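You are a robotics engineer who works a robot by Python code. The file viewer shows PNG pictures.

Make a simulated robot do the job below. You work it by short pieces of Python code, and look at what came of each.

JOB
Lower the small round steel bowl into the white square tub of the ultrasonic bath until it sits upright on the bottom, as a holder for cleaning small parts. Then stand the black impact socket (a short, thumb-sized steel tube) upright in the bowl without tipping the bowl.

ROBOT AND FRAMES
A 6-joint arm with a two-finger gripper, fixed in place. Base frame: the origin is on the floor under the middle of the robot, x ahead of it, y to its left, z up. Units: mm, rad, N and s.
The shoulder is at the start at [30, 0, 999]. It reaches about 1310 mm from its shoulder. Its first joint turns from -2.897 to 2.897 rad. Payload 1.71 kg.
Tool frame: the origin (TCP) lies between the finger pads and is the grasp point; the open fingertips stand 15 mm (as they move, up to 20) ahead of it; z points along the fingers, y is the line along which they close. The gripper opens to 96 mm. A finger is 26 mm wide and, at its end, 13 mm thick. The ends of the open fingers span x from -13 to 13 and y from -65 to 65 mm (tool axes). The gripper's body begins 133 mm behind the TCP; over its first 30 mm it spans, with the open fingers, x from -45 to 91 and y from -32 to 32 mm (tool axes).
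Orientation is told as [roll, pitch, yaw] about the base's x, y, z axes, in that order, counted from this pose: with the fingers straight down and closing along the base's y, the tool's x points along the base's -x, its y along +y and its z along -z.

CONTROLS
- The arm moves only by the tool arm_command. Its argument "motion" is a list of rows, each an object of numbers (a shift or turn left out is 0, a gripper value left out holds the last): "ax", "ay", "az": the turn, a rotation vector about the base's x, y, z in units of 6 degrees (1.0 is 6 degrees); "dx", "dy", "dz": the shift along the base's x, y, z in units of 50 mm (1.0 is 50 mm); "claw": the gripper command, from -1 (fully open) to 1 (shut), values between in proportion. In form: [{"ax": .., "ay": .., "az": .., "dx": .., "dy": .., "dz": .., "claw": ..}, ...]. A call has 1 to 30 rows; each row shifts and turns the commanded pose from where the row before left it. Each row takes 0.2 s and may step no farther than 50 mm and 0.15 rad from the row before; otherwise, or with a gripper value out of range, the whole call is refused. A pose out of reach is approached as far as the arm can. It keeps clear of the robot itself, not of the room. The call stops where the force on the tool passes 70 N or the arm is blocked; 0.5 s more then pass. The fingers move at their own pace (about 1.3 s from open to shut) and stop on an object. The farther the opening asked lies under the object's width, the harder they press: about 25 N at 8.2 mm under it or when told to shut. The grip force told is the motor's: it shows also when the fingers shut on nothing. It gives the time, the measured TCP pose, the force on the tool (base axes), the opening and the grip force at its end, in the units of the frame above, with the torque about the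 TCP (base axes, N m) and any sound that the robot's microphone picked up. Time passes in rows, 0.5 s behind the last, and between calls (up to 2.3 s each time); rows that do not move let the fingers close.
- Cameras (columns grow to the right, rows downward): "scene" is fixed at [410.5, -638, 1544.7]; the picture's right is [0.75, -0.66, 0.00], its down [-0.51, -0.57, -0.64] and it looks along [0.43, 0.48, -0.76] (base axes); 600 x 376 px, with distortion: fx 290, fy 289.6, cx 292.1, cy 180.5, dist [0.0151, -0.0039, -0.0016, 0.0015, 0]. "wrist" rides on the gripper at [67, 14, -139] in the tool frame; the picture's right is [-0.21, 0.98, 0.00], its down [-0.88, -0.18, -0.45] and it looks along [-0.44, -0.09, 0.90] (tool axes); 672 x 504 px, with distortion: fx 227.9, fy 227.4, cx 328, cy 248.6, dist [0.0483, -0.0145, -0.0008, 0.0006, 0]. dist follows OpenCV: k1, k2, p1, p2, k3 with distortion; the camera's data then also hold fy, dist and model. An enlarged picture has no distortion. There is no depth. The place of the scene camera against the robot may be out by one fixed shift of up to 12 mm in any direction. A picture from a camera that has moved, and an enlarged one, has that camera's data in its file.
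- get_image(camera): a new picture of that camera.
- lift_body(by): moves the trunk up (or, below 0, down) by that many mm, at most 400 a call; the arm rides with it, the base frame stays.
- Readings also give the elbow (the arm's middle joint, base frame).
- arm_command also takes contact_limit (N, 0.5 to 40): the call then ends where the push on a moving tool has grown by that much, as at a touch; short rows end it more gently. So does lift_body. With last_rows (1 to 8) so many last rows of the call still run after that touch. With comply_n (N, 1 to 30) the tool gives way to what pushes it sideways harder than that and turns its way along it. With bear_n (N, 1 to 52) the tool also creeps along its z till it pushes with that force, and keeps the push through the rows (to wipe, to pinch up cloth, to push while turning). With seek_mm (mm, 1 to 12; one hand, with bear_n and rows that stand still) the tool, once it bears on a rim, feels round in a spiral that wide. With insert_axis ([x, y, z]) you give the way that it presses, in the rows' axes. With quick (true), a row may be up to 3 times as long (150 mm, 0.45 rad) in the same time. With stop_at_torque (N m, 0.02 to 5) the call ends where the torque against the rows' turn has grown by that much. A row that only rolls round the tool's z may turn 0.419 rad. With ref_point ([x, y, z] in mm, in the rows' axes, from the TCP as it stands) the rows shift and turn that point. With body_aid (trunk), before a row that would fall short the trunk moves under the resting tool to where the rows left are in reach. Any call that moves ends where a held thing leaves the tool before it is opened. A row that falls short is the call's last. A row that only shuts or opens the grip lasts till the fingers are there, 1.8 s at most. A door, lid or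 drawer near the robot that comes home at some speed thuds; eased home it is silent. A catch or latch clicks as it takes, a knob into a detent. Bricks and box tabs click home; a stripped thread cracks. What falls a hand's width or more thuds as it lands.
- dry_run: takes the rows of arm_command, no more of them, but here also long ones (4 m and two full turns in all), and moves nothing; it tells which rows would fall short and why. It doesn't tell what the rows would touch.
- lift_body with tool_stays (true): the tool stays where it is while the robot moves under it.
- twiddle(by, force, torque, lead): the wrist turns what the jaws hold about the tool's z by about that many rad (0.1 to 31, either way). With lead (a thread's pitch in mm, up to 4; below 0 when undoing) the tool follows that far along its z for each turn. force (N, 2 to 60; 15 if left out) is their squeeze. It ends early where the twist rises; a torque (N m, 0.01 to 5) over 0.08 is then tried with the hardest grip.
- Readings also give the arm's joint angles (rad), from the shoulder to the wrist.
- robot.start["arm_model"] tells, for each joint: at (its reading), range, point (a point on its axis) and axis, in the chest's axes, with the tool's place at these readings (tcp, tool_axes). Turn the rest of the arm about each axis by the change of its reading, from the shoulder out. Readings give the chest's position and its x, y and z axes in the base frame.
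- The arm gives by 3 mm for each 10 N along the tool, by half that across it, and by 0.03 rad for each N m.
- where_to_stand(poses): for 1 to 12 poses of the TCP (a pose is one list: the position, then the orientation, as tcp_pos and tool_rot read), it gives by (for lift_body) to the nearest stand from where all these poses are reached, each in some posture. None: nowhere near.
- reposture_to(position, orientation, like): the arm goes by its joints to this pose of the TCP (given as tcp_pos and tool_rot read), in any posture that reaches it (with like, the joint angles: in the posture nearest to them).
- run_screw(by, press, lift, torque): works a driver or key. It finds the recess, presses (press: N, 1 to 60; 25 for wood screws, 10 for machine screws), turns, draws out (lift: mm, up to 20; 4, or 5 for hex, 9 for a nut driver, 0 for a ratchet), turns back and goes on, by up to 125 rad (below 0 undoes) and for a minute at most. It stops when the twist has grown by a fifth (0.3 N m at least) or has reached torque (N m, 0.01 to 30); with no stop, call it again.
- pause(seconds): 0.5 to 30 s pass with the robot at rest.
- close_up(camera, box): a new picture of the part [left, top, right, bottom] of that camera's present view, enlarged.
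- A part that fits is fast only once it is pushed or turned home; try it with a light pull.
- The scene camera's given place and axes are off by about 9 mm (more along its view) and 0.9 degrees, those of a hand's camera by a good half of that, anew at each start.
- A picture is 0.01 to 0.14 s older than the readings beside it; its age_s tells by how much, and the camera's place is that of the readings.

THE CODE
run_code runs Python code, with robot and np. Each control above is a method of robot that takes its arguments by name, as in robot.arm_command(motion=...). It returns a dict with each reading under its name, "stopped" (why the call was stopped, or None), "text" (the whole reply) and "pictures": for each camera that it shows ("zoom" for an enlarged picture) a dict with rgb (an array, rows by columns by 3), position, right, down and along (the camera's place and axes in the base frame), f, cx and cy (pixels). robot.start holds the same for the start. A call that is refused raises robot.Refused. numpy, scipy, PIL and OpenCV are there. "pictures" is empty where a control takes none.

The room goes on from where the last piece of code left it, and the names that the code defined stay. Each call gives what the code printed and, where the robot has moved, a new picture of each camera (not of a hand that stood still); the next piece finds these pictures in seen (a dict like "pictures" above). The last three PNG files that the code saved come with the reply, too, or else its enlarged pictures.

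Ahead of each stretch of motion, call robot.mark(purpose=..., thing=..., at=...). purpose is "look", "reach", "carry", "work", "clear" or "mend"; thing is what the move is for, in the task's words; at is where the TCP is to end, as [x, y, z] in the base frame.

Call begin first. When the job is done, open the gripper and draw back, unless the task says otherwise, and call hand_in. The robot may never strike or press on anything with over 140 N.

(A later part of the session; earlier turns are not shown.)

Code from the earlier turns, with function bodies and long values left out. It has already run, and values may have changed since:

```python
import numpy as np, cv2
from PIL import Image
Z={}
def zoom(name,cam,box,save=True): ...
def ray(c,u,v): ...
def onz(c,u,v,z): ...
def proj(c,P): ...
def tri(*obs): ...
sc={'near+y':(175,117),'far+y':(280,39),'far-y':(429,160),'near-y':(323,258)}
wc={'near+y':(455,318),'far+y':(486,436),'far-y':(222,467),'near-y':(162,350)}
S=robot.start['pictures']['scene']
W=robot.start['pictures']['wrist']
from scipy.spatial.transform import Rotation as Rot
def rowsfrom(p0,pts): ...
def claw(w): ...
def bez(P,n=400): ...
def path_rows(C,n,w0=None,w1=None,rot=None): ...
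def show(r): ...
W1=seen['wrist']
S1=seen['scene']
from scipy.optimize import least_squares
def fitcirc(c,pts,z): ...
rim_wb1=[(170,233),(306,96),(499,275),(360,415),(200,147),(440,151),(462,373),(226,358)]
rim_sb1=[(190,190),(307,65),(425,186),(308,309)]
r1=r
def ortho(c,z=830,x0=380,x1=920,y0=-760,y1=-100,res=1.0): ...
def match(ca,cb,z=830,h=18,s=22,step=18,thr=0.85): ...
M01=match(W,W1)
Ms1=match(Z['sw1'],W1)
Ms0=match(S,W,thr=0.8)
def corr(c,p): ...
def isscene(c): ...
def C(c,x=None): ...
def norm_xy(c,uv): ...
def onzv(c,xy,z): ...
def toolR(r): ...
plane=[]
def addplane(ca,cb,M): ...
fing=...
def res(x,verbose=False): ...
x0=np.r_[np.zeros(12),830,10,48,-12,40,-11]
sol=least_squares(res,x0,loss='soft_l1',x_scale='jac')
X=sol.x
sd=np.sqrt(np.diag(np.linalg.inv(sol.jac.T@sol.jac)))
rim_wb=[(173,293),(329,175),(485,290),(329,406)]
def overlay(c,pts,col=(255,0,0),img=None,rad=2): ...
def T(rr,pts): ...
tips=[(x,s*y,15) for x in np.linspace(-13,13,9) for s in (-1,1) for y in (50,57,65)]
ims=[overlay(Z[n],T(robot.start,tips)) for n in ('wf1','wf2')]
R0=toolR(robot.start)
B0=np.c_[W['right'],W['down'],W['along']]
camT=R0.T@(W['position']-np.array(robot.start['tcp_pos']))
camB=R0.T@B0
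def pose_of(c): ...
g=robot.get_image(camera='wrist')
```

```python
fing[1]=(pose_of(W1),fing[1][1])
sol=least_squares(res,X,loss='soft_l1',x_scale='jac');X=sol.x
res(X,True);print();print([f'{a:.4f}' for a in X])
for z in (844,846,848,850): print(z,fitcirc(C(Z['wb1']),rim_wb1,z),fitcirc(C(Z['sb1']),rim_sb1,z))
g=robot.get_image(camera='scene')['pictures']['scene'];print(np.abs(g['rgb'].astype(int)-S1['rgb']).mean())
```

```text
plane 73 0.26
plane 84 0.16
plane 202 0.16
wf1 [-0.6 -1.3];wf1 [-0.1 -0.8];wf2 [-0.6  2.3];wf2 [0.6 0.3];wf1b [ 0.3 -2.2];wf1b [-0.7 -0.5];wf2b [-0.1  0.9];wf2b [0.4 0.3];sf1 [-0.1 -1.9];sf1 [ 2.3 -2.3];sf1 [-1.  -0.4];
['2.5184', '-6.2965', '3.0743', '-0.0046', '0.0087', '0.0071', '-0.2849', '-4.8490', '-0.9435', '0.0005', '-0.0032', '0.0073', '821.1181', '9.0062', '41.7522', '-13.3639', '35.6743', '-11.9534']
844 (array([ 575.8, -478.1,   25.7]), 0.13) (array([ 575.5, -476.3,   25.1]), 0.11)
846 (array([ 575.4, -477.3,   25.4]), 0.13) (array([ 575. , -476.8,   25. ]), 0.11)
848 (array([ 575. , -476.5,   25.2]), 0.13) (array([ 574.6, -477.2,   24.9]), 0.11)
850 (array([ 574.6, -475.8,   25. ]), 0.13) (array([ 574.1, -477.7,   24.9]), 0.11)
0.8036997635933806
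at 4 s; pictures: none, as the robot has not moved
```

```python
def here():
    c=robot.get_image(camera='wrist')['pictures']['wrist'];return pose_of(c)
p=here()['tcp_pos']
robot.mark(purpose='reach',thing='small round steel bowl',at=[575,-477,851])
r=robot.arm_command(motion=path_rows(bez([p,(575,-477,922),(575,-477,884)]),7,w1=72));show(r)
h=here();print(h['tcp_pos'],h['tool_rot']*1000)
zoom('wb2','wrist',[245,170,415,298])
zoom('sb2','scene',[255,262,355,340])
```

```text
{'stopped': None, 'clock': 5.7, 'tcp_pos': [575.2, -474.9, 884.9], 'force': [0.4, -0.6, -1.1], 'grip_width': 71.8, 'grasp_force': 0.1} rot [-0.003, 0.001, -0.002] tq [-0.01, 0.02, 0.0]
[ 574.6 -477.3  883.9] [-4.4  1.9 -3. ]
wb2 902.4 328.4 309.7 (506, 672, 3)
sb2 1401.8 238.0 -394.4 (377, 600, 3)
at 6 s; pictures: scene, wrist, wb2.png, sb2.png
```

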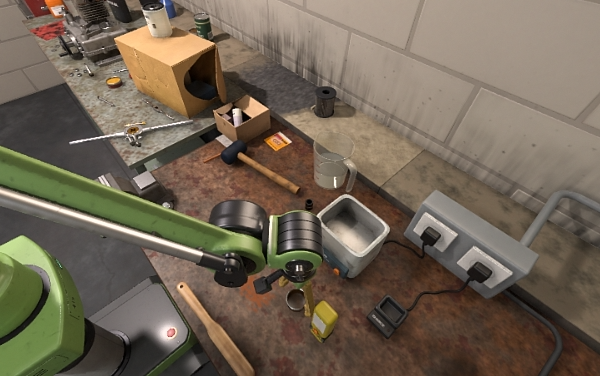

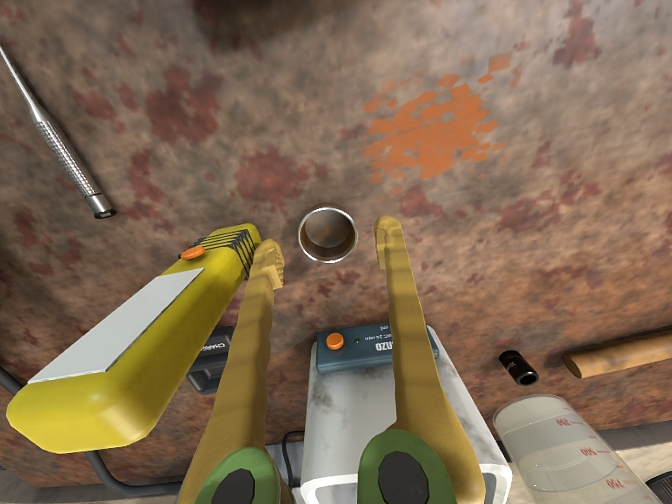

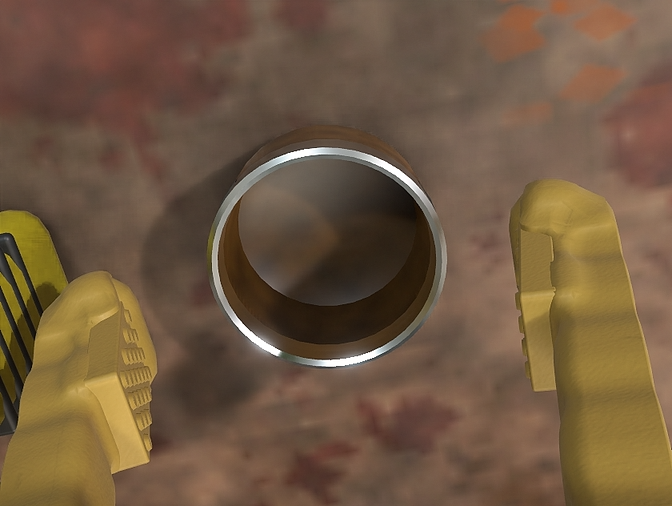

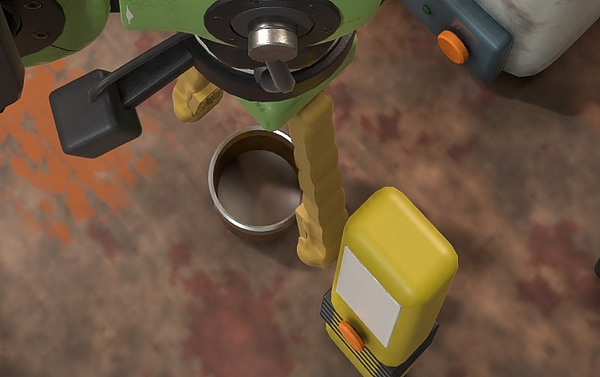

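```python
W2=seen['wrist']
rim_wb2=[(207,256),(327,147),(448,256),(328,368)]
for z in (846,848,850): print(z,fitcirc(C(Z['wb2']),rim_wb2,z))
zoom('ws2','wrist',[484,341,554,394])
zoom('wf1c','wrist',[228,226,308,306])
zoom('wf2c','wrist',[350,203,430,283])
```

```text
846 (array([ 575.4, -477.3,   25.3]), 0.06)
848 (array([ 574.6, -477.1,   25. ]), 0.06)
850 (array([ 573.8, -476.9,   24.7]), 0.06)
ws2 2213.7 -1458.7 -870.6 (506, 672, 3)
wf1c 1440.1 712.5 143.1 (506, 672, 3)
wf2c 1440.1 -52.3 287.8 (506, 672, 3)
at 6 s; pictures: ws2.png, wf1c.png, wf2c.png
```

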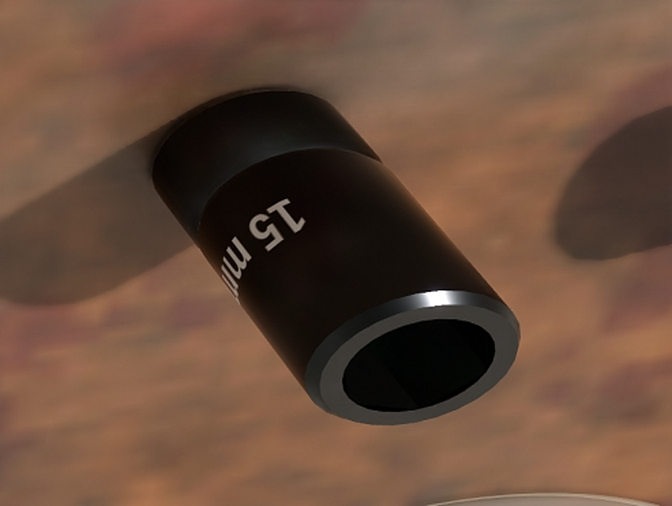

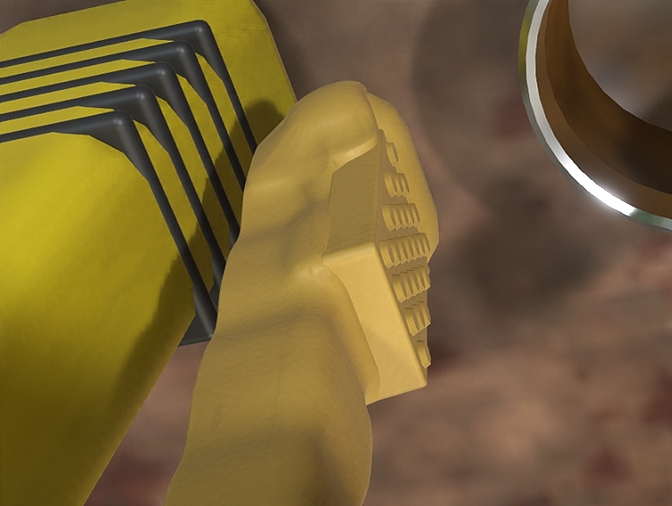

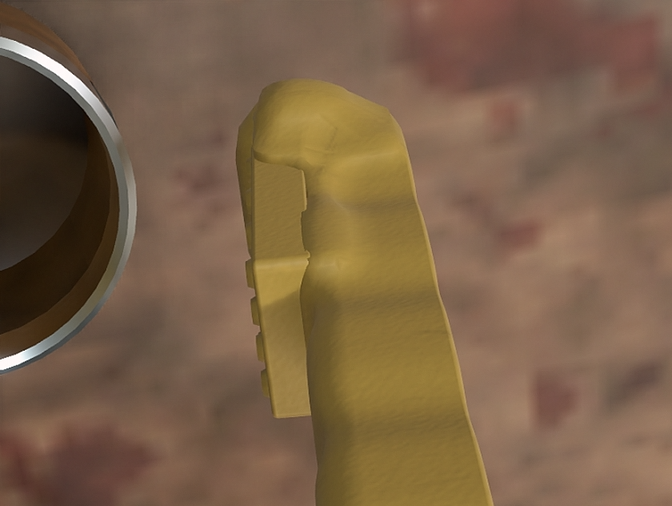

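```python
p=h['tcp_pos']
rows=path_rows(bez([p,(574.8,-477.1,849.5)]),5)+[dict(claw=claw(72))]+[dict(claw=claw(w)) for w in (62,54,45,45,45)]
r=robot.arm_command(motion=rows);show(r)
h=here();print(h['tcp_pos'],h['tool_rot']*1000)
zoom('wb3','wrist',[245,185,415,313])
zoom('sb3','scene',[265,275,335,325])
```

```text
{'stopped': None, 'clock': 8.9, 'tcp_pos': [574.1, -476.5, 849.0], 'force': [0.4, 0.1, 0.3], 'grip_width': 50.9, 'grasp_force': 12.3} rot [0.003, 0.002, -0.002] tq [0.0, 0.02, -0.04]
[ 573.5 -477.5  849.5] [ 1.9  1.1 -2.5]
wb3 901.2 328.2 251.0 (506, 672, 3)
sb3 2181.9 241.1 -711.4 (377, 600, 3)
at 9 s; pictures: scene, wrist, wb3.png, sb3.png
```

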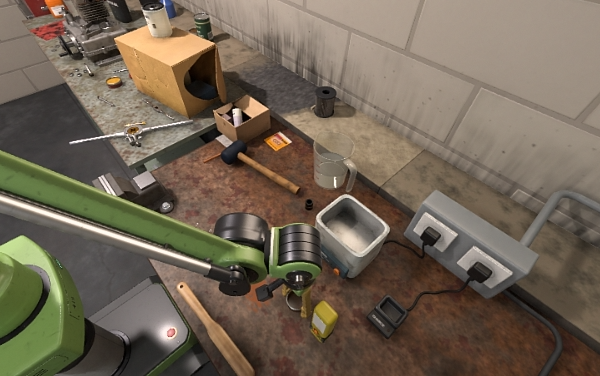

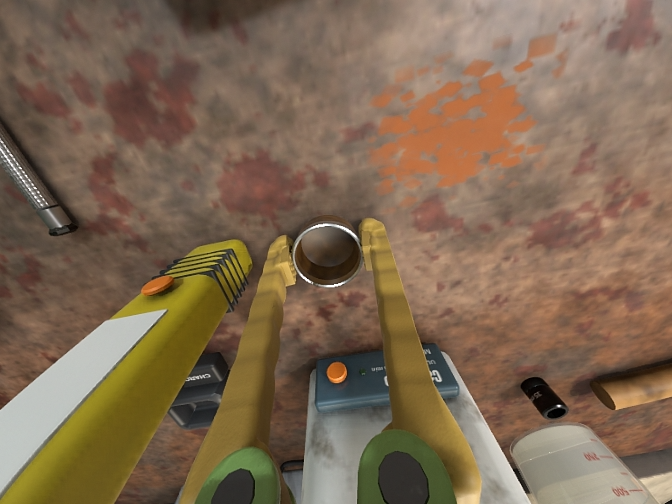

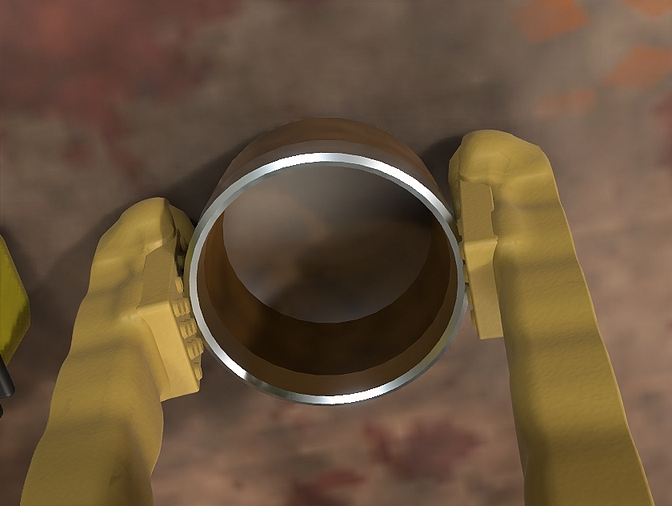

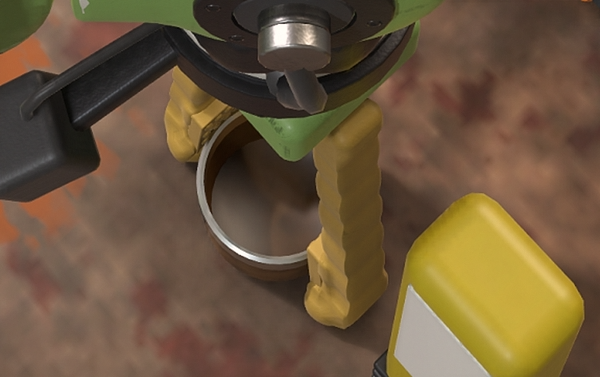

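```python
W3=seen['wrist'];h3=h
zoom('ws3','wrist',[510,371,580,424],save=False)
cor=np.array([tri((C(Z['st']),*sc[k]),(C(Z['wt']),*wc[k]))[0] for k in sc]);print(cor,cor.mean(0))
tc=cor.mean(0)
p=h['tcp_pos']
Cv=bez([p,(p[0],p[1]+2,985),(590,-468,1040),(740,tc[1],1025),(tc[0],tc[1],995)])
print('lowest TCP z once near the tub',Cv[Cv[:,0]>660,2].min())
assert Cv[Cv[:,0]>660,2].min()>990
robot.mark(purpose='carry',thing='small round steel bowl',at=[float(tc[0]),float(tc[1]),895])
r=robot.arm_command(motion=path_rows(Cv,16));show(r)
h=here();print(h['tcp_pos'],h['tool_rot']*1000)
zoom('wb4','wrist',[245,185,415,313])
zoom('wt4','wrist',[190,115,470,325])
zoom('st4','scene',[295,170,410,282])
```

```text
ws3 2231.8 -1709.6 -1158.1 (506, 672, 3)
[[ 727.8 -395.9  946.3]
 [ 822.3 -398.   944. ]
 [ 819.6 -517.   945.6]
 [ 722.7 -516.2  947.2]] [ 773.1 -456.8  945.8]
lowest TCP z once near the tub 995.0
{'stopped': None, 'clock': 12.4, 'tcp_pos': [775.0, -455.3, 994.9], 'force': [-0.2, -0.1, 0.5], 'grip_width': 50.9, 'grasp_force': 11.9} rot [0.005, 0.003, -0.002] tq [-0.02, 0.01, 0.01]
[ 775.9 -455.5  996.7] [ 4.1  1.4 -1.2]
wb4 901.2 328.2 251.0 (506, 672, 3)
wt4 553.8 331.6 320.2 (506, 672, 3)
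st4 974.4 97.9 35.1 (377, 600, 3)
at 12 s; pictures: scene, wrist, wb4.png, wt4.png, st4.png
```

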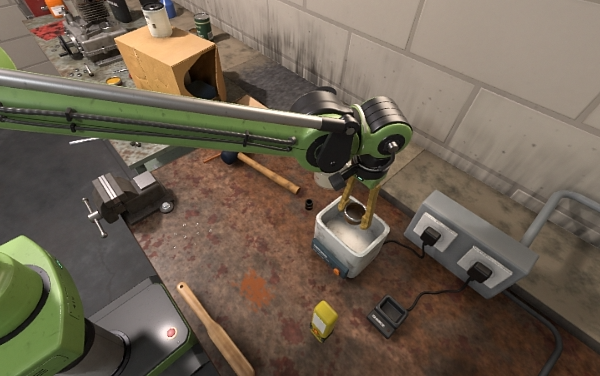

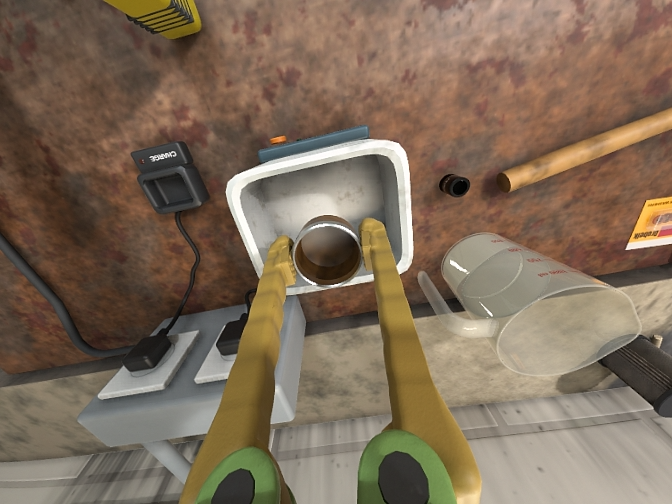

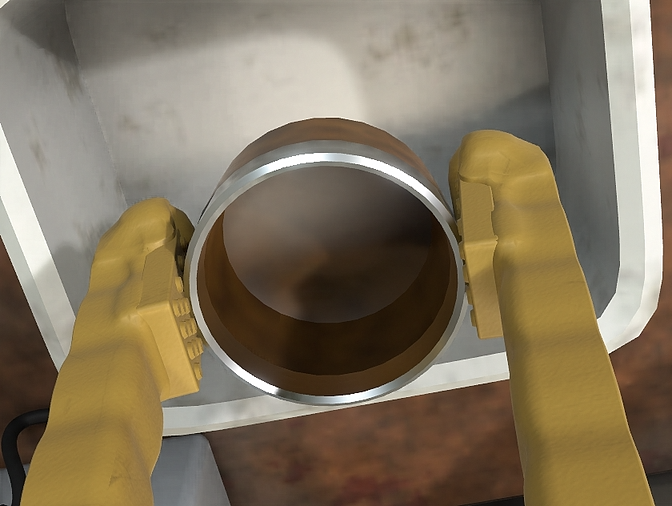

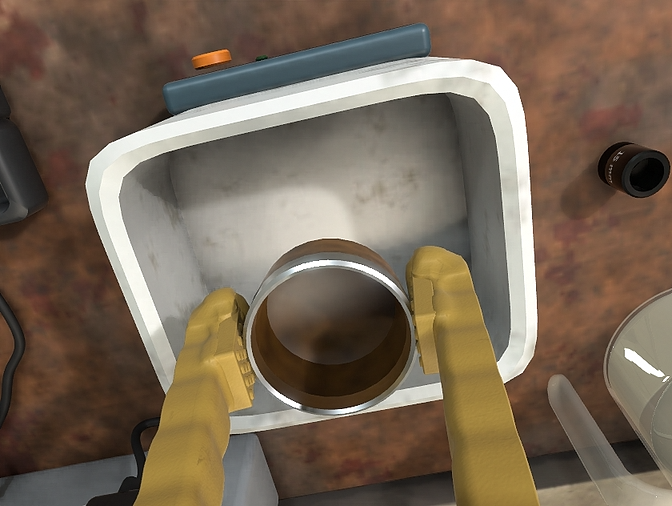

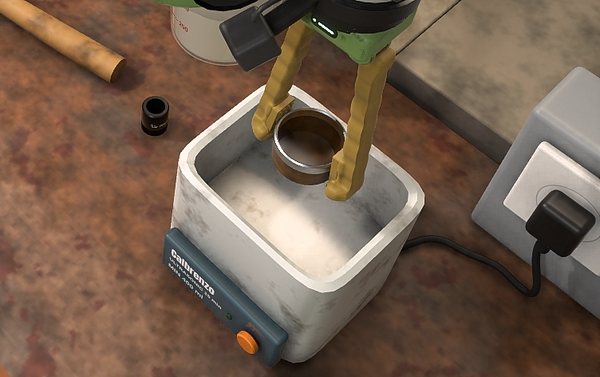

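```python
W4=seen['wrist'];h4=h
c=C(Z['wt4'])
for n,pts in dict(near=[(200,143),(400,100)],ym=[(125,222),(168,340)],yp=[(499,170),(510,300)],far=[(260,414),(420,388)]).items(): print(n,[onz(c,u,v,946) for u,v in pts])
for z in (850,860,870,880):
    print(z,'-y edge',onz(C(Z['wb4']),105,150,z),'+y edge',onz(C(Z['wb4']),548,70,z),'far (scene)',onz(C(Z['st']),345,155,z),'+y (scene)',onz(C(Z['st']),215,127,z))
zoom('ws4','wrist',[428,166,482,206])
zoom('sf4','scene',[325,192,387,234])
```

```text
near [array([ 721.3, -486.7,  946. ]), array([ 722.3, -420.8,  946. ])]
ym [array([ 740.9, -520.4,  946. ]), array([ 788.2, -521.7,  946. ])]
yp [array([ 750.9, -392. ,  946. ]), array([ 799.6, -391.9,  946. ])]
far [array([ 829.2, -496.5,  946. ]), array([ 830.8, -430.2,  946. ])]
850 -y edge [ 787.1 -532.5  850. ] +y edge [ 791.8 -385.7  850. ] far (scene) [ 842.3 -458.8  850. ] +y (scene) [ 792.  -383.3  850. ]
860 -y edge [ 784.2 -529.2  860. ] +y edge [ 788.6 -387.6  860. ] far (scene) [ 836.2 -461.3  860. ] +y (scene) [ 786.7 -386.9  860. ]
870 -y edge [ 781.2 -526.   870. ] +y edge [ 785.5 -389.5  870. ] far (scene) [ 830.1 -463.8  870. ] +y (scene) [ 781.3 -390.5  870. ]
880 -y edge [ 778.2 -522.7  880. ] +y edge [ 782.4 -391.4  880. ] far (scene) [ 824.  -466.3  880. ] +y (scene) [ 775.9 -394.1  880. ]
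ws4 2898.4 -1249.5 1036.8 (506, 672, 3)
sf4 2601.0 -271.7 -103.7 (377, 600, 3)
at 12 s; pictures: ws4.png, sf4.png
```

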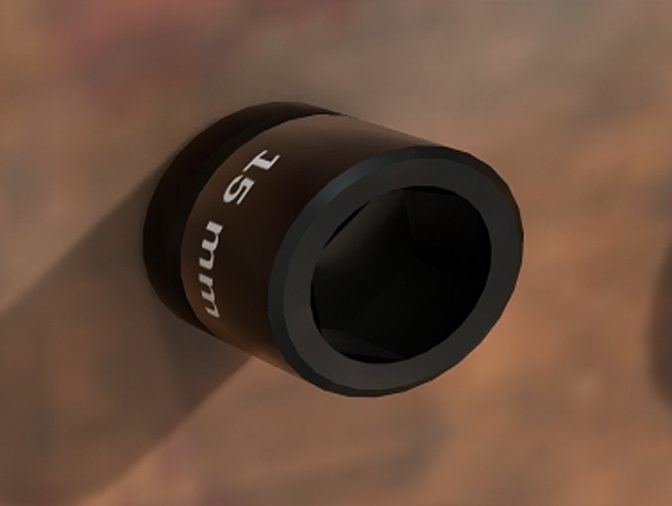

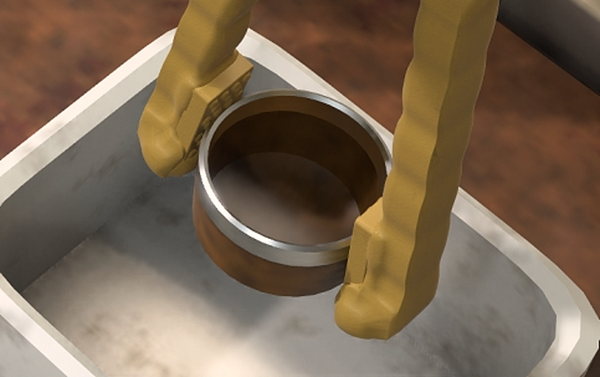

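```python
p=h['tcp_pos']
robot.mark(purpose='carry',thing='small round steel bowl',at=[775.5,-456.5,903])
r=robot.arm_command(motion=path_rows(bez([p,(775.5,-456.5,922)]),7));show(r)
r=robot.arm_command(motion=[dict(dz=-1.6/50)]*22,contact_limit=3);show(r)
h=here();print(h['tcp_pos'],h['tool_rot']*1000)
zoom('wb5','wrist',[245,185,415,313])
zoom('st5','scene',[305,192,395,262])
```

```text
{'stopped': None, 'clock': 14.2, 'tcp_pos': [773.4, -457.4, 919.4], 'force': [0.3, -0.7, -0.2], 'grip_width': 50.9, 'grasp_force': 12.4} rot [0.005, 0.002, -0.002] tq [0.01, 0.04, -0.02]
{'stopped': "stopped in row 9: the force on the tool changed by as much as was asked; the commanded pose now lies on the row's line, as far along as the tool got", 'clock': 16.4, 'tcp_pos': [773.3, -457.8, 908.7], 'force': [1.1, 0.8, 1.4], 'grip_width': 50.9, 'grasp_force': 12.5} rot [0.005, 0.002, -0.002] tq [-0.02, -0.01, -0.02]
[ 774.4 -457.5  909.4] [-0.1  1.  -2.3]
wb5 901.2 328.2 251.0 (506, 672, 3)
st5 1558.1 -10.4 -62.2 (377, 600, 3)
at 16 s; pictures: scene, wrist, wb5.png, st5.png
```

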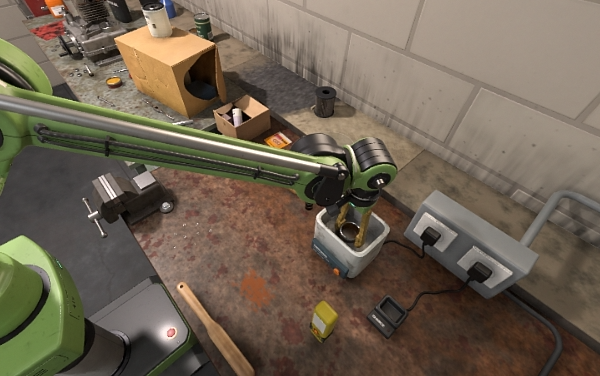

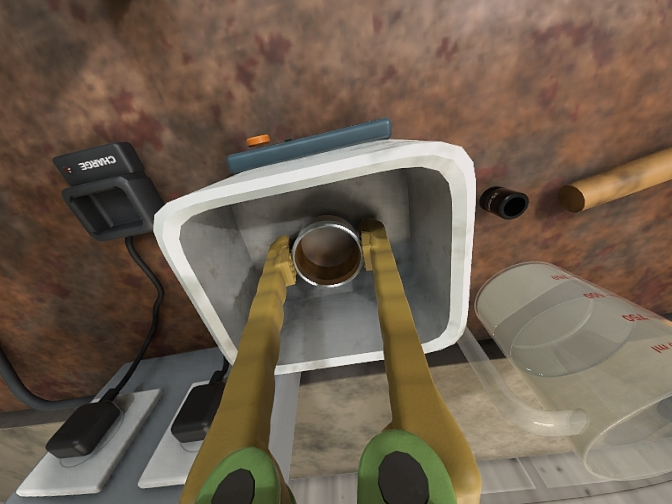

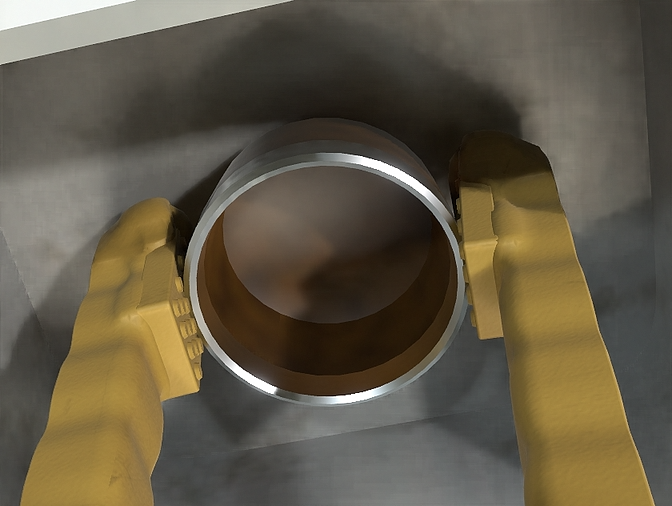

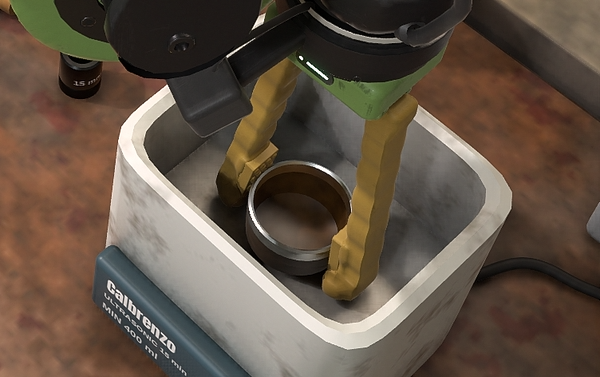

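```python
W5=seen['wrist'];h5=h
zoom('ws5','wrist',[468,175,540,229])
bore={'ws4':[(311,297),(420,186),(491,247),(378,363)],'ws2':[(342,379),(447,318),(496,347),(388,412)],'ws1':[(289,361),(376,299),(427,335),(338,397)],'ss':[(249,139),(290,105),(331,137),(290,172)]}
for z in (848,851,854):
    print(z,[fitcirc(C(Z[k]),v,z)[0] for k,v in bore.items()])
def circ(cx,cy,z,r,n=72): a=np.linspace(0,2*np.pi,n,endpoint=False);return np.c_[cx+r*np.cos(a),cy+r*np.sin(a),np.full(n,z)]
ims=[]
for k in ('ws2','ws4'):
    (cx,cy,rb),_=fitcirc(C(Z[k]),bore[k],851)
    c=dict(Z[k]);c['rgb']=(255*(c['rgb']/255.)**0.6).astype(np.uint8)
    im=overlay(c,np.r_[circ(cx,cy,850,12),circ(cx,cy,821,11.5)],rad=1);ims.append(im)
Image.fromarray(np.hstack(ims)).save('a.png')
for z in (970,990,1010): print('jug rim',z,fitcirc(C(W4),[(497,340),(530,303),(600,286),(640,325),(590,366),(530,375)],z),fitcirc(C(S),[(314,143),(334,133),(353,147),(334,160)],z))
print('hammer end',tri((C(W4),504,183),(C(W5),571,198)))
```

```text
ws5 2161.2 -1288.7 684.4 (506, 672, 3)
848 [array([ 794.5, -293.3,    8.5]), array([ 794.1, -295.1,    8.6]), array([ 794.7, -294.7,    8.6]), array([ 791.3, -296.6,    8.4])]
851 [array([ 793.5, -294.8,    8.5]), array([ 789. , -297.9,    8.5]), array([ 791.1, -296.1,    8.5]), array([ 789.6, -298.1,    8.4])]
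854 [array([ 792.5, -296.4,    8.4]), array([ 783.9, -300.8,    8.3]), array([ 787.4, -297.4,    8.4]), array([ 788. , -299.5,    8.3])]
jug rim 970 (array([ 921.2, -254.9,   60.6]), 3.29) (array([ 914.3, -260.3,   56.2]), 0.09)
jug rim 990 (array([ 894.6, -277.5,   53.2]), 2.89) (array([ 897. , -273.3,   54.2]), 0.09)
jug rim 1010 (array([ 868. , -300. ,   45.8]), 2.49) (array([ 879.8, -286.3,   52.3]), 0.08)
hammer end (array([ 809.7, -222. ,  817.9]), [1.001776548389924, 1.001776548390139])
at 16 s; pictures: ws5.png, a.png
```

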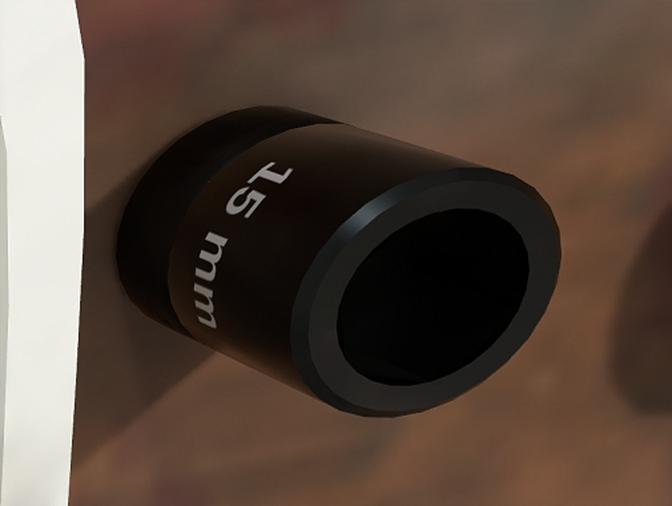

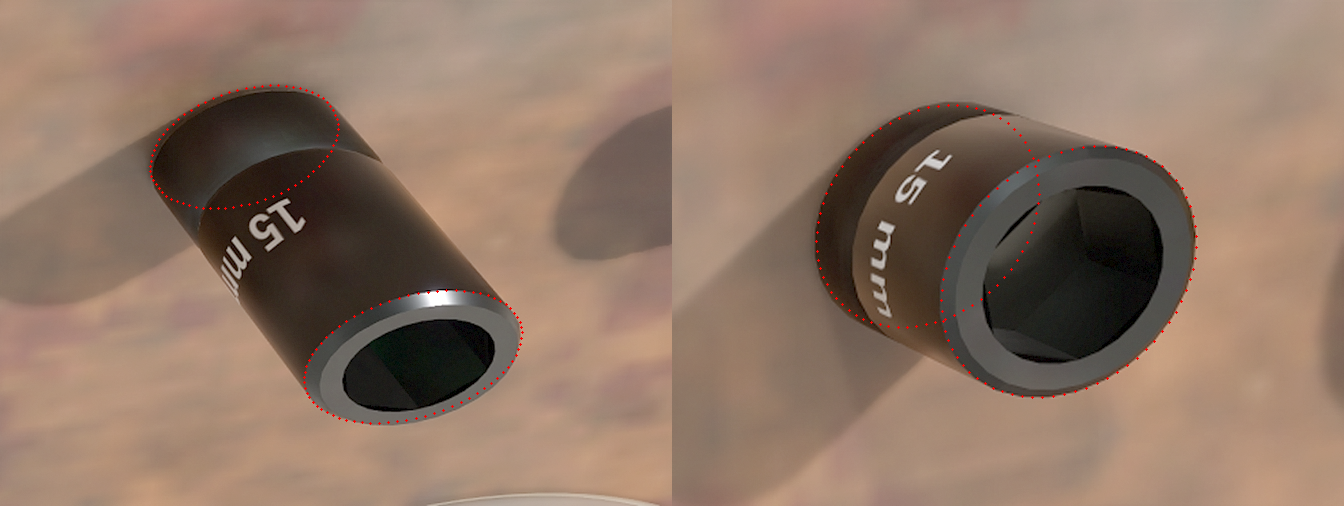

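```python
rim5=[(189,280),(326,152),(467,275),(330,405)];flo5=[(223,232),(232,272),(270,308),(328,323),(385,308),(424,268),(432,232)]
for z in (906,907,908,909): print('rim',z,fitcirc(C(Z['wb5']),rim5,z))
for z in (882,883,884,885,886): print('floor',z,fitcirc(C(Z['wb5']),flo5,z))
def toolpt(n,u,v,axis,val):
    hh=pose_of(Z[n]);Rt=toolR(hh);p,d=ray(C(Z[n]),u,v);p=Rt.T@(p-hh['tcp_pos']);d=Rt.T@d
    return p+d*(val-p[axis])/d[axis]
print('pad 96',toolpt('wf1',362,243,0,9),toolpt('wf1',363,132,0,9),toolpt('wf1',420,386,0,-9))
print('pad 72',toolpt('wf1c',374,241,0,9),toolpt('wf1c',381,129,0,9),toolpt('wf1c',427,386,0,-9))
print('pad 51',toolpt('wb4',168,302,0,9),toolpt('wb4',175,229,0,9),toolpt('wb4',199,391,0,-9))
for xx in (11,12,13,14): print('tip',xx,toolpt('wf2c',320,81,0,xx),toolpt('wb4',500,131,0,xx))
# scene view of the same tips
Rt=toolR(h4)
for uv in [(168,177),(150,167),(139,140),(365,339),(345,330),(335,310),(388,340)]:
    p_,d_=ray(C(Z['sf4']),*uv);p_=Rt.T@(p_-h4['tcp_pos']);d_=Rt.T@d_
    print(uv,[ (p_+d_*(zz-p_[2])/d_[2]) for zz in (14,17,20)])
pads=[(a*9,b*22.8,-10.5) for a in (-1,1) for b in (-1,1)]
im=overlay(Z['sf4'],T(h4,pads),rad=1)
Image.fromarray(cv2.resize(im,None,fx=2,fy=2,interpolation=cv2.INTER_CUBIC)).save('a.png')
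```

```text
rim 906 (array([ 776.2, -457.4,   25. ]), 0.43)
rim 907 (array([ 775.6, -457.3,   24.8]), 0.43)
rim 908 (array([ 775.1, -457.2,   24.6]), 0.42)
rim 909 (array([ 774.6, -457.1,   24.5]), 0.42)
floor 882 (array([ 776.7, -457.7,   21.2]), 0.32)
floor 883 (array([ 776.2, -457.6,   21.1]), 0.32)
floor 884 (array([ 775.8, -457.5,   20.9]), 0.32)
floor 885 (array([ 775.3, -457.4,   20.8]), 0.32)
floor 886 (array([ 774.9, -457.3,   20.7]), 0.32)
pad 96 [  9.  -41.6 -13.7] [  9.  -49.3  14.1] [ -9.  -41.7 -13.5]
pad 72 [  9.  -32.4 -11.6] [  9.  -37.7  16.6] [ -9.  -32.4 -11.8]
pad 51 [  9.  -23.7 -11.5] [  9.  -27.2  17.7] [ -9.  -23.8 -10.9]
tip 11 [11.  48.3 27.5] [11.  36.9 29.1]
tip 12 [12.  47.8 24.8] [12.  36.5 26.4]
tip 13 [13.  47.2 22.2] [13.  36.2 23.7]
tip 14 [14.  46.7 19.5] [14.  35.9 21.1]
(168, 177) [array([22.1, 23.3, 14. ]), array([20.3, 24.3, 17. ]), array([18.5, 25.4, 20. ])]
(150, 167) [array([23.3, 28.5, 14. ]), array([21.5, 29.6, 17. ]), array([19.7, 30.7, 20. ])]
(139, 140) [array([19.2, 36.1, 14. ]), array([17.3, 37.2, 17. ]), array([15.5, 38.4, 20. ])]
(365, 339) [array([ 21.5, -41.3,  14. ]), array([ 19.7, -40.6,  17. ]), array([ 17.9, -39.9,  20. ])]
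(345, 330) [array([ 23.2, -36.4,  14. ]), array([ 21.4, -35.6,  17. ]), array([ 19.6, -34.9,  20. ])]
(335, 310) [array([ 20.6, -31.1,  14. ]), array([ 18.8, -30.3,  17. ]), array([ 17. , -29.5,  20. ])]
(388, 340) [array([ 17.5, -45.3,  14. ]), array([ 15.6, -44.6,  17. ]), array([ 13.8, -43.9,  20. ])]
at 16 s; pictures: a.png
```

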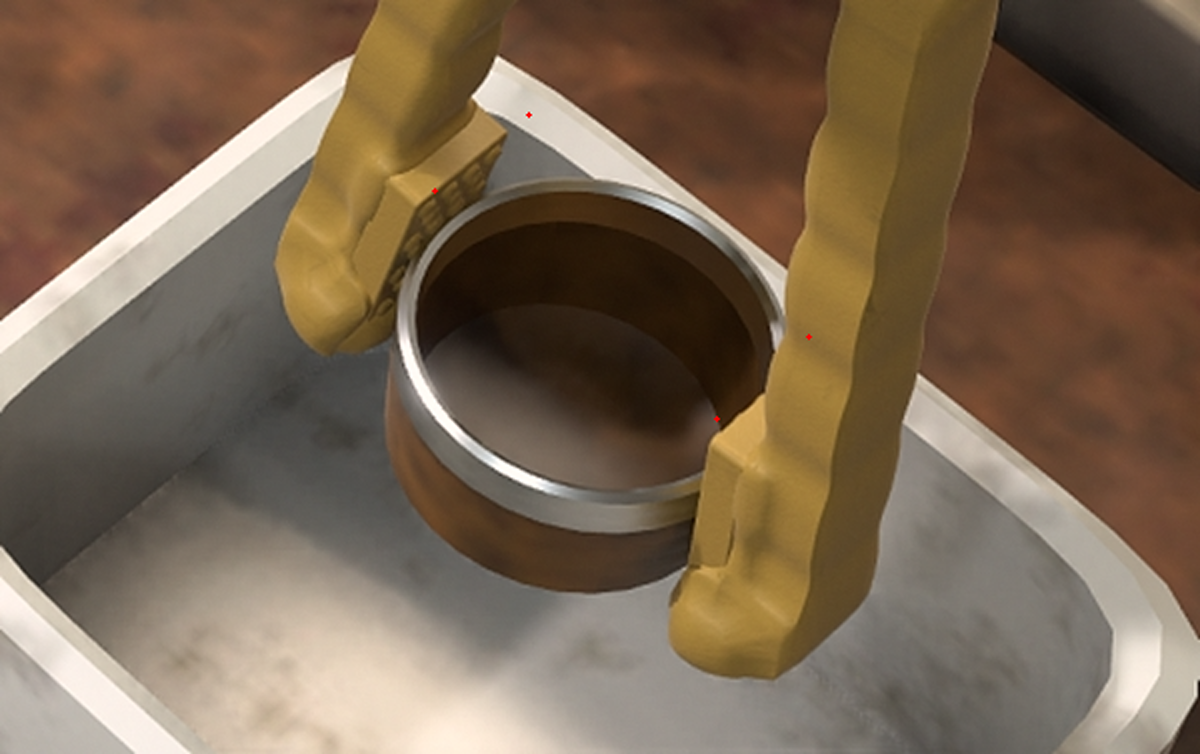

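```python
S5=robot.get_image(camera='scene')['pictures']['scene']
zoom('sh5','scene',[335,150,415,215])
zoom('sf5','scene',[325,212,385,256])
a=cv2.resize(Z['sw1']['rgb'][60:200,190:330],None,fx=5,fy=5,interpolation=cv2.INTER_CUBIC)
Image.fromarray(a).save('a.png')
print(r['joint angles'])
```

```text
sh5 1679.7 -178.6 176.6 (377, 600, 3)
sf5 2478.3 -236.2 -269.4 (377, 600, 3)
[0.562, 0.747, 0.0, 2.0, 0.009, 1.56, -0.562]
at 16 s; pictures: sh5.png, sf5.png, a.png
```

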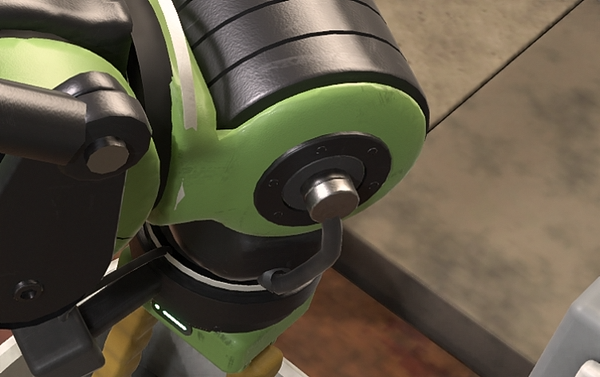

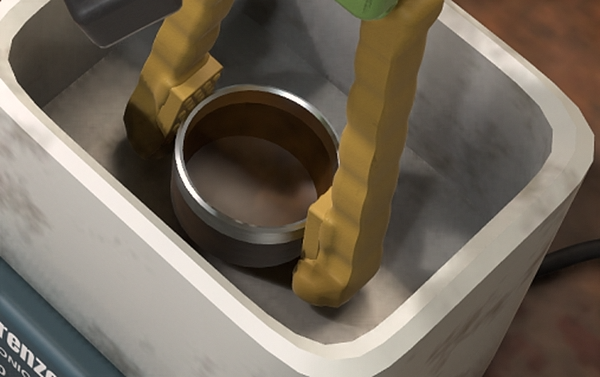

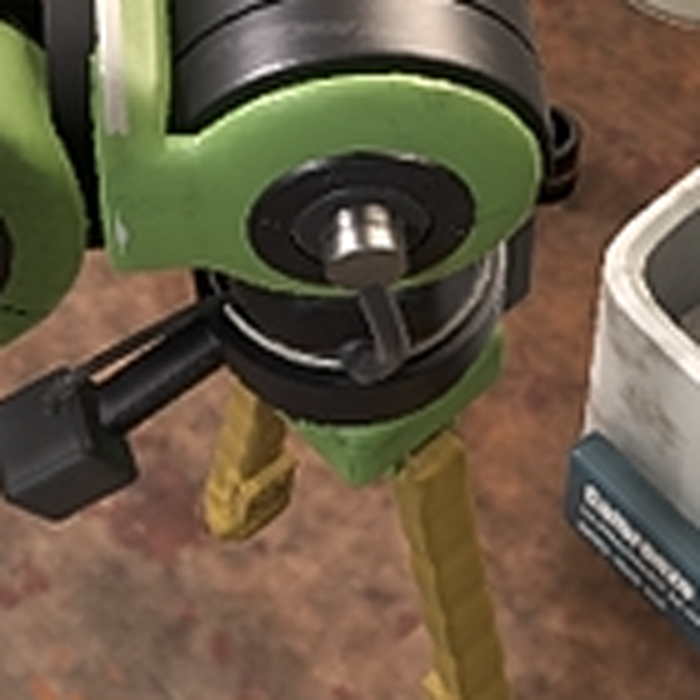

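```python
h1=pose_of(W1);h2=pose_of(W2);h0=pose_of(W)
views=[W,W1,W2,W3,W4,W5];poses=[pose_of(v) for v in views]
def matchC(ca,cb,**k):
    return match(C(ca),C(cb),z=821,s=8,**k)
plane2=[]
for (ca,ia),(cb,ib) in [((W,0),(W1,1)),((Z['sw1'],-1),(W1,1)),((S,-1),(W,0)),((S,-1),(W2,2)),((S,-1),(W3,3)),((S,-1),(W4,4)),((S,-1),(W5,5)),((W1,1),(W2,2)),((W2,2),(W3,3)),((W4,4),(W5,5)),((W1,1),(W4,4)),((W,0),(W4,4)),((W1,1),(W5,5)),((Z['s0'],-1),(W4,4)),((Z['s0'],-1),(W5,5))]:
    M=matchC(ca,cb,thr=0.82)
    if len(M)>70: M=[M[i] for i in np.linspace(0,len(M)-1,70).astype(int)]
    print(ia,ib,len(M),end=' | ')
    if M: plane2.append((ca,ia,cb,ib,norm_xy(ca,[m[0] for m in M]),norm_xy(cb,[m[1] for m in M])))
# pad observations: (picture, view index, opening index, sx, sy, u, v)
pad=[('wf1',0,0,1,-1,362,243),('wf1',0,0,-1,-1,420,386),('wf2',0,0,1,1,261,267),('wf2',0,0,-1,1,276,429),
('wf1b',1,1,1,-1,360,238),('wf1b',1,1,-1,-1,416,380),('wf2b',1,1,1,1,255,262),('wf2b',1,1,-1,1,274,420),('sf1',1,1,1,1,197,110),('sf1',1,1,-1,1,232,81),('sf1',1,1,1,-1,328,247),
('wb4',4,2,1,-1,168,301),('wb4',4,2,-1,-1,199,391),('wb4',4,2,1,1,465,243),('wb4',4,2,-1,1,479,338),('sf4',4,2,1,1,208,103),('sf4',4,2,-1,1,253,65.5),('sf4',4,2,1,-1,355,219),
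('sf5',5,2,1,1,182,103),('sf5',5,2,-1,1,224,67),('sf5',5,2,1,-1,310,207)]
hub=[('sw1',1,263.0,113.4),('sb2',2,274,52),('sb3',3,295,62),('sh5',5,334,206)]
def vp(x,i):
    e=x[21+6*i:27+6*i];return poses[i]['tcp_pos']+e[:3],Rot.from_rotvec(e[3:]).as_matrix()
def CV(c,i,x):
    d=C(c,x)
    if isscene(c): return d
    t,Rr=vp(x,i);d['position']=t+Rr@(d['position']-poses[i]['tcp_pos'])
    for k in ('right','down','along'): d[k]=Rr@d[k]
    return d
def res2(x,verbose=False):
    R=[x[:3]/[7,7,9],x[3:6]/0.01,x[6:9]/[3,3,5],x[9:12]/0.0055,(x[21:].reshape(-1,6)/[.5,.5,.5,.002,.002,.002]).ravel()]
    for ca,ia,cb,ib,a,b in plane2:
        e=(onzv(CV(ca,ia,x),a,x[12])-onzv(CV(cb,ib,x),b,x[12]))[:,:2];R.append(e.ravel()/0.5)
        if verbose:print(round(float(np.median(np.abs(e))),2),end=' ')
    for n,i,o,sx,sy,u,v in pad:
        t,Rr=vp(x,i);P=t+Rr@toolR(poses[i])@[sx*x[13],sy*x[14+2*o],x[15+2*o]]
        e=proj(CV(Z[n],i,x),P)[0]-[u,v];R.append(e/1.5)
        if verbose:print(n,e,end=';')
    for n,i,u,v in hub:
        t,Rr=vp(x,i);q=np.arctan2(-t[1],t[0]-47.8)
        P=t+Rr@toolR(poses[i])@np.array([x[20]*np.sin(q),-x[20]*np.cos(q),-252.0])
        e=proj(CV(Z[n],i,x),P)[0]-[u,v];R.append(e/(Z[n]['f']/1200))
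        if verbose:print('hub',n,e,end=';')
    return np.concatenate(R)
x0=np.r_[X[:18],23.7,-11,70,np.zeros(36)]
sol2=least_squares(res2,x0,loss='soft_l1',x_scale='jac');X2=sol2.x
sd=np.sqrt(np.diag(np.linalg.inv(sol2.jac.T@sol2.jac)))
print();res2(X2,True);print();print([f'{a:.4f}+-{b:.4f}' for a,b in zip(X2[:21],sd)]);print(X2[21:].reshape(-1,6)*[1,1,1,1e3,1e3,1e3])
```

```text
0 1 70 | -1 1 70 | -1 0 70 | -1 2 70 | -1 3 70 | -1 4 70 | -1 5 70 | 1 2 70 | 2 3 70 | 4 5 70 | 1 4 70 | 0 4 70 | 1 5 62 | -1 4 70 | -1 5 40 | 
0.16 0.34 0.28 0.15 0.11 0.26 0.25 0.15 0.13 0.08 0.15 0.18 0.17 0.65 0.62 wf1 [-0.5 -0.3];wf1 [-0.  -0.5];wf2 [-0.9  2.2];wf2 [ 0.7 -0.5];wf1b [ 0.4 -1.1];wf1b [-0.5 -0.2];wf2b [-0.5  0.9];wf2b [ 0.5 -0.2];sf1 [ 0.4 -2.2];sf1 [ 2.8 -2.6];sf1 [ 0.5 -0. ];wb4 [ 0.4 -0.8];wb4 [ 0.2 -0.4];wb4 [-2.6 -0. ];wb4 [-0.2  1.1];sf4 [-1.1 -0.6];sf4 [ 0.7 -1.5];sf4 [-0.2  3.1];sf5 [ 0.  -3.5];sf5 [-1.  -2.7];sf5 [-1.4  1.4];hub sw1 [0.2 0.1];hub sb2 [-2.2  0.3];hub sb3 [-2.6 -4.3];hub sh5 [1.8 0.5];
['3.2181+-0.6707', '-12.8901+-1.0371', '-4.6001+-1.3105', '-0.0064+-0.0008', '0.0080+-0.0010', '0.0088+-0.0010', '0.0416+-0.1856', '-1.4255+-0.6266', '-9.1683+-1.2143', '0.0017+-0.0008', '-0.0051+-0.0011', '0.0088+-0.0011', '829.2752+-1.4955', '9.0497+-0.0751', '42.1633+-0.1998', '-20.9770+-1.4049', '36.0156+-0.1667', '-19.5825+-1.4045', '24.0532+-0.1582', '-18.3728+-1.4082', '53.8452+-0.8257']
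[[-0.   0.1  0.1 -0.2 -0.5  0.7]
 [ 0.3 -0.1 -0.5 -0.5  0.4  0.5]
 [ 0.3  0.8  0.6  1.5  0.1  1.9]
 [ 0.7  0.3  0.3 -1.   1.   0.4]
 [-2.5 -0.9 -1.  -2.   0.6 -1.1]
 [-0.8 -0.2  0.   1.3 -0.3  0.6]]
at 16 s; pictures: none, as the robot has not moved
```

```python
Xold=X.copy();X=X2[:18].copy()
zoom('wj5','wrist',[470,240,672,500])
a=cv2.resize(W4['rgb'][220:390,430:660],None,fx=4,fy=4,interpolation=cv2.INTER_CUBIC)
b=cv2.resize(S['rgb'][120:205,295:375],None,fx=8,fy=8,interpolation=cv2.INTER_CUBIC)
Image.fromarray(np.hstack([a,b])).save('a.png')
bore['ws5']=[(336,325),(467,209),(529,265),(397,386)]
vi={'ws4':4,'ws2':2,'ws1':1,'ss':-1,'ws5':5}
for z in (857,859,861): print(z,[fitcirc(CV(Z[k],vi[k],X2),v,z)[0] for k,v in bore.items()])
```

```text
wj5 435.4 -3.9 16.0 (506, 672, 3)
857 [array([ 790.9, -295.3,    8.5]), array([ 794. , -293.9,    8.6]), array([ 793. , -295.5,    8.6]), array([ 790.6, -297.5,    8.4]), array([ 791. , -295.1,    8.6])]
859 [array([ 790.3, -296.4,    8.4]), array([ 790.6, -295.8,    8.5]), array([ 790.6, -296.4,    8.5]), array([ 789.5, -298.5,    8.4]), array([ 790.1, -296.5,    8.5])]
861 [array([ 789.6, -297.4,    8.4]), array([ 787.2, -297.7,    8.4]), array([ 788.2, -297.3,    8.4]), array([ 788.4, -299.4,    8.4]), array([ 789.2, -298. ,    8.4])]
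at 16 s; pictures: wj5.png, a.png
```

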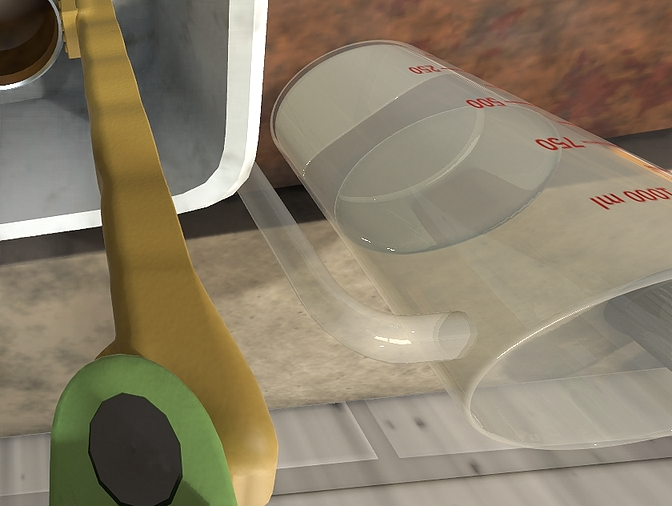

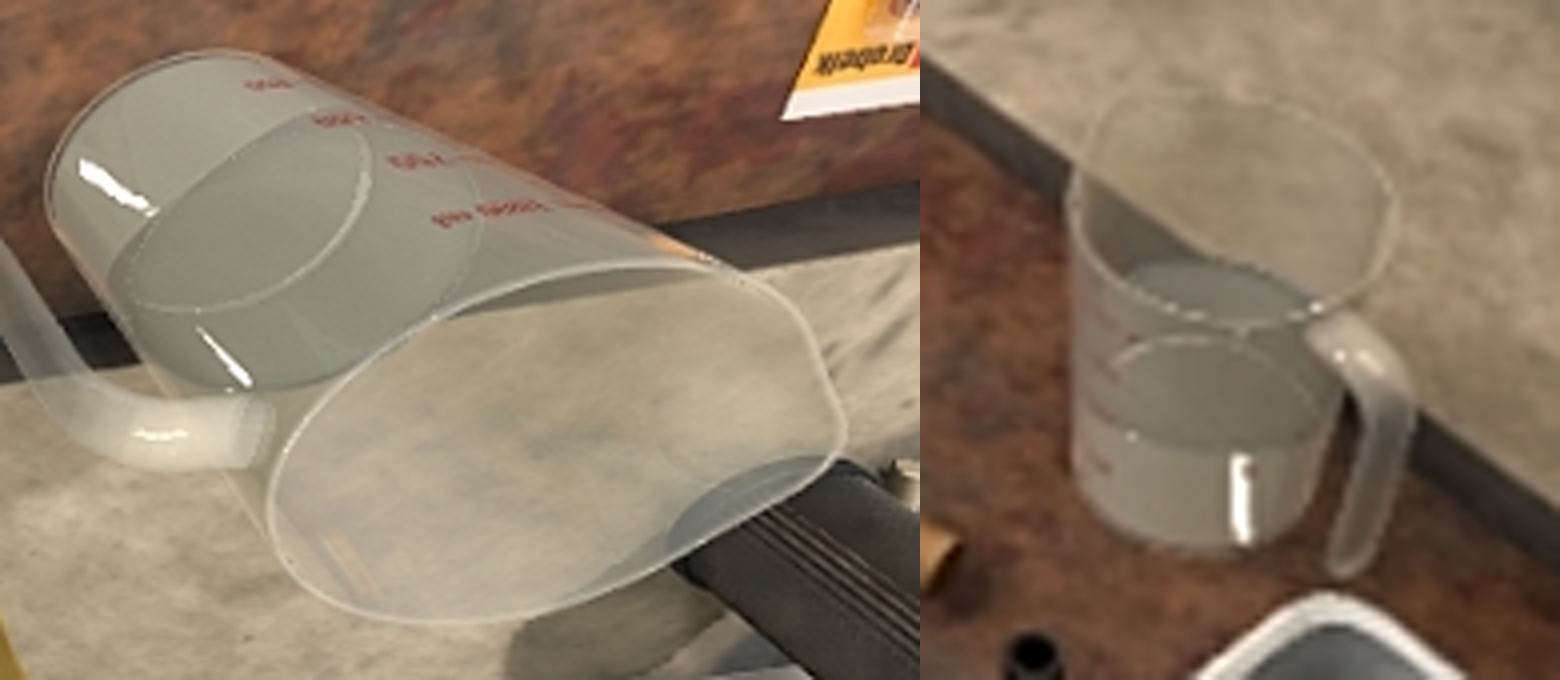

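```python
j4=[(430+u/4-.4,220+v/4-.4) for u,v in [(266,505),(320,395),(440,310),(620,255),(330,605),(450,626),(650,565)]]
js=[(295+(u-920)/8-.45,120+v/8-.45) for u,v in [(1066,205),(1110,285),(1240,333),(1360,290),(1400,215),(1340,125)]]
j5=[(466,405),(500,350),(600,300),(500,442),(580,450)]
for z in (970,980,990,1000): print(z,fitcirc(CV(W4,4,X2),j4,z),fitcirc(C(S),js,z),fitcirc(CV(Z['wj5'],5,X2),j5,z))
```

```text
970 (array([ 926. , -252.8,   61.1]), 1.13) (array([ 923.6, -254.4,   61.6]), 2.31) (array([ 934.2, -245.2,   64. ]), 1.81)
980 (array([ 912.8, -263.7,   57.5]), 1.07) (array([ 915. , -260.9,   60.5]), 2.27) (array([ 906.8, -268.2,   56.5]), 1.6)
990 (array([ 899.7, -274.6,   54. ]), 1.0) (array([ 906.3, -267.3,   59.5]), 2.23) (array([ 879.4, -291.1,   49. ]), 1.39)
1000 (array([ 886.5, -285.4,   50.4]), 0.94) (array([ 897.7, -273.8,   58.4]), 2.19) (array([ 852. , -314.1,   41.5]), 1.17)
at 16 s; pictures: none, as the robot has not moved
```

```python
p=here()['tcp_pos']
robot.mark(purpose='clear',thing='small round steel bowl',at=[float(p[0]),float(p[1]),990])
rows=[dict(claw=claw(56)),dict(claw=claw(64)),dict(claw=claw(64)),dict(claw=claw(64))]+path_rows(bez([p,(p[0],p[1],992)]),7)
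r=robot.arm_command(motion=rows);show(r)
h6=here();print(h6['tcp_pos'])
zoom('wb6','wrist',[270,170,390,260])
zoom('st6','scene',[290,185,395,262])
```

```text
{'stopped': None, 'clock': 19.6, 'tcp_pos': [772.9, -456.8, 991.8], 'force': [-0.4, 0.0, 0.8], 'grip_width': 63.5, 'grasp_force': 0.0} rot [0.001, 0.005, 0.0] tq [0.01, 0.01, -0.03]
[ 774.5 -456.1  991.8]
wb6 1280.5 325.0 440.3 (506, 672, 3)
st6 1415.4 54.8 -22.0 (377, 600, 3)
at 20 s; pictures: scene, wrist, wb6.png, st6.png
```

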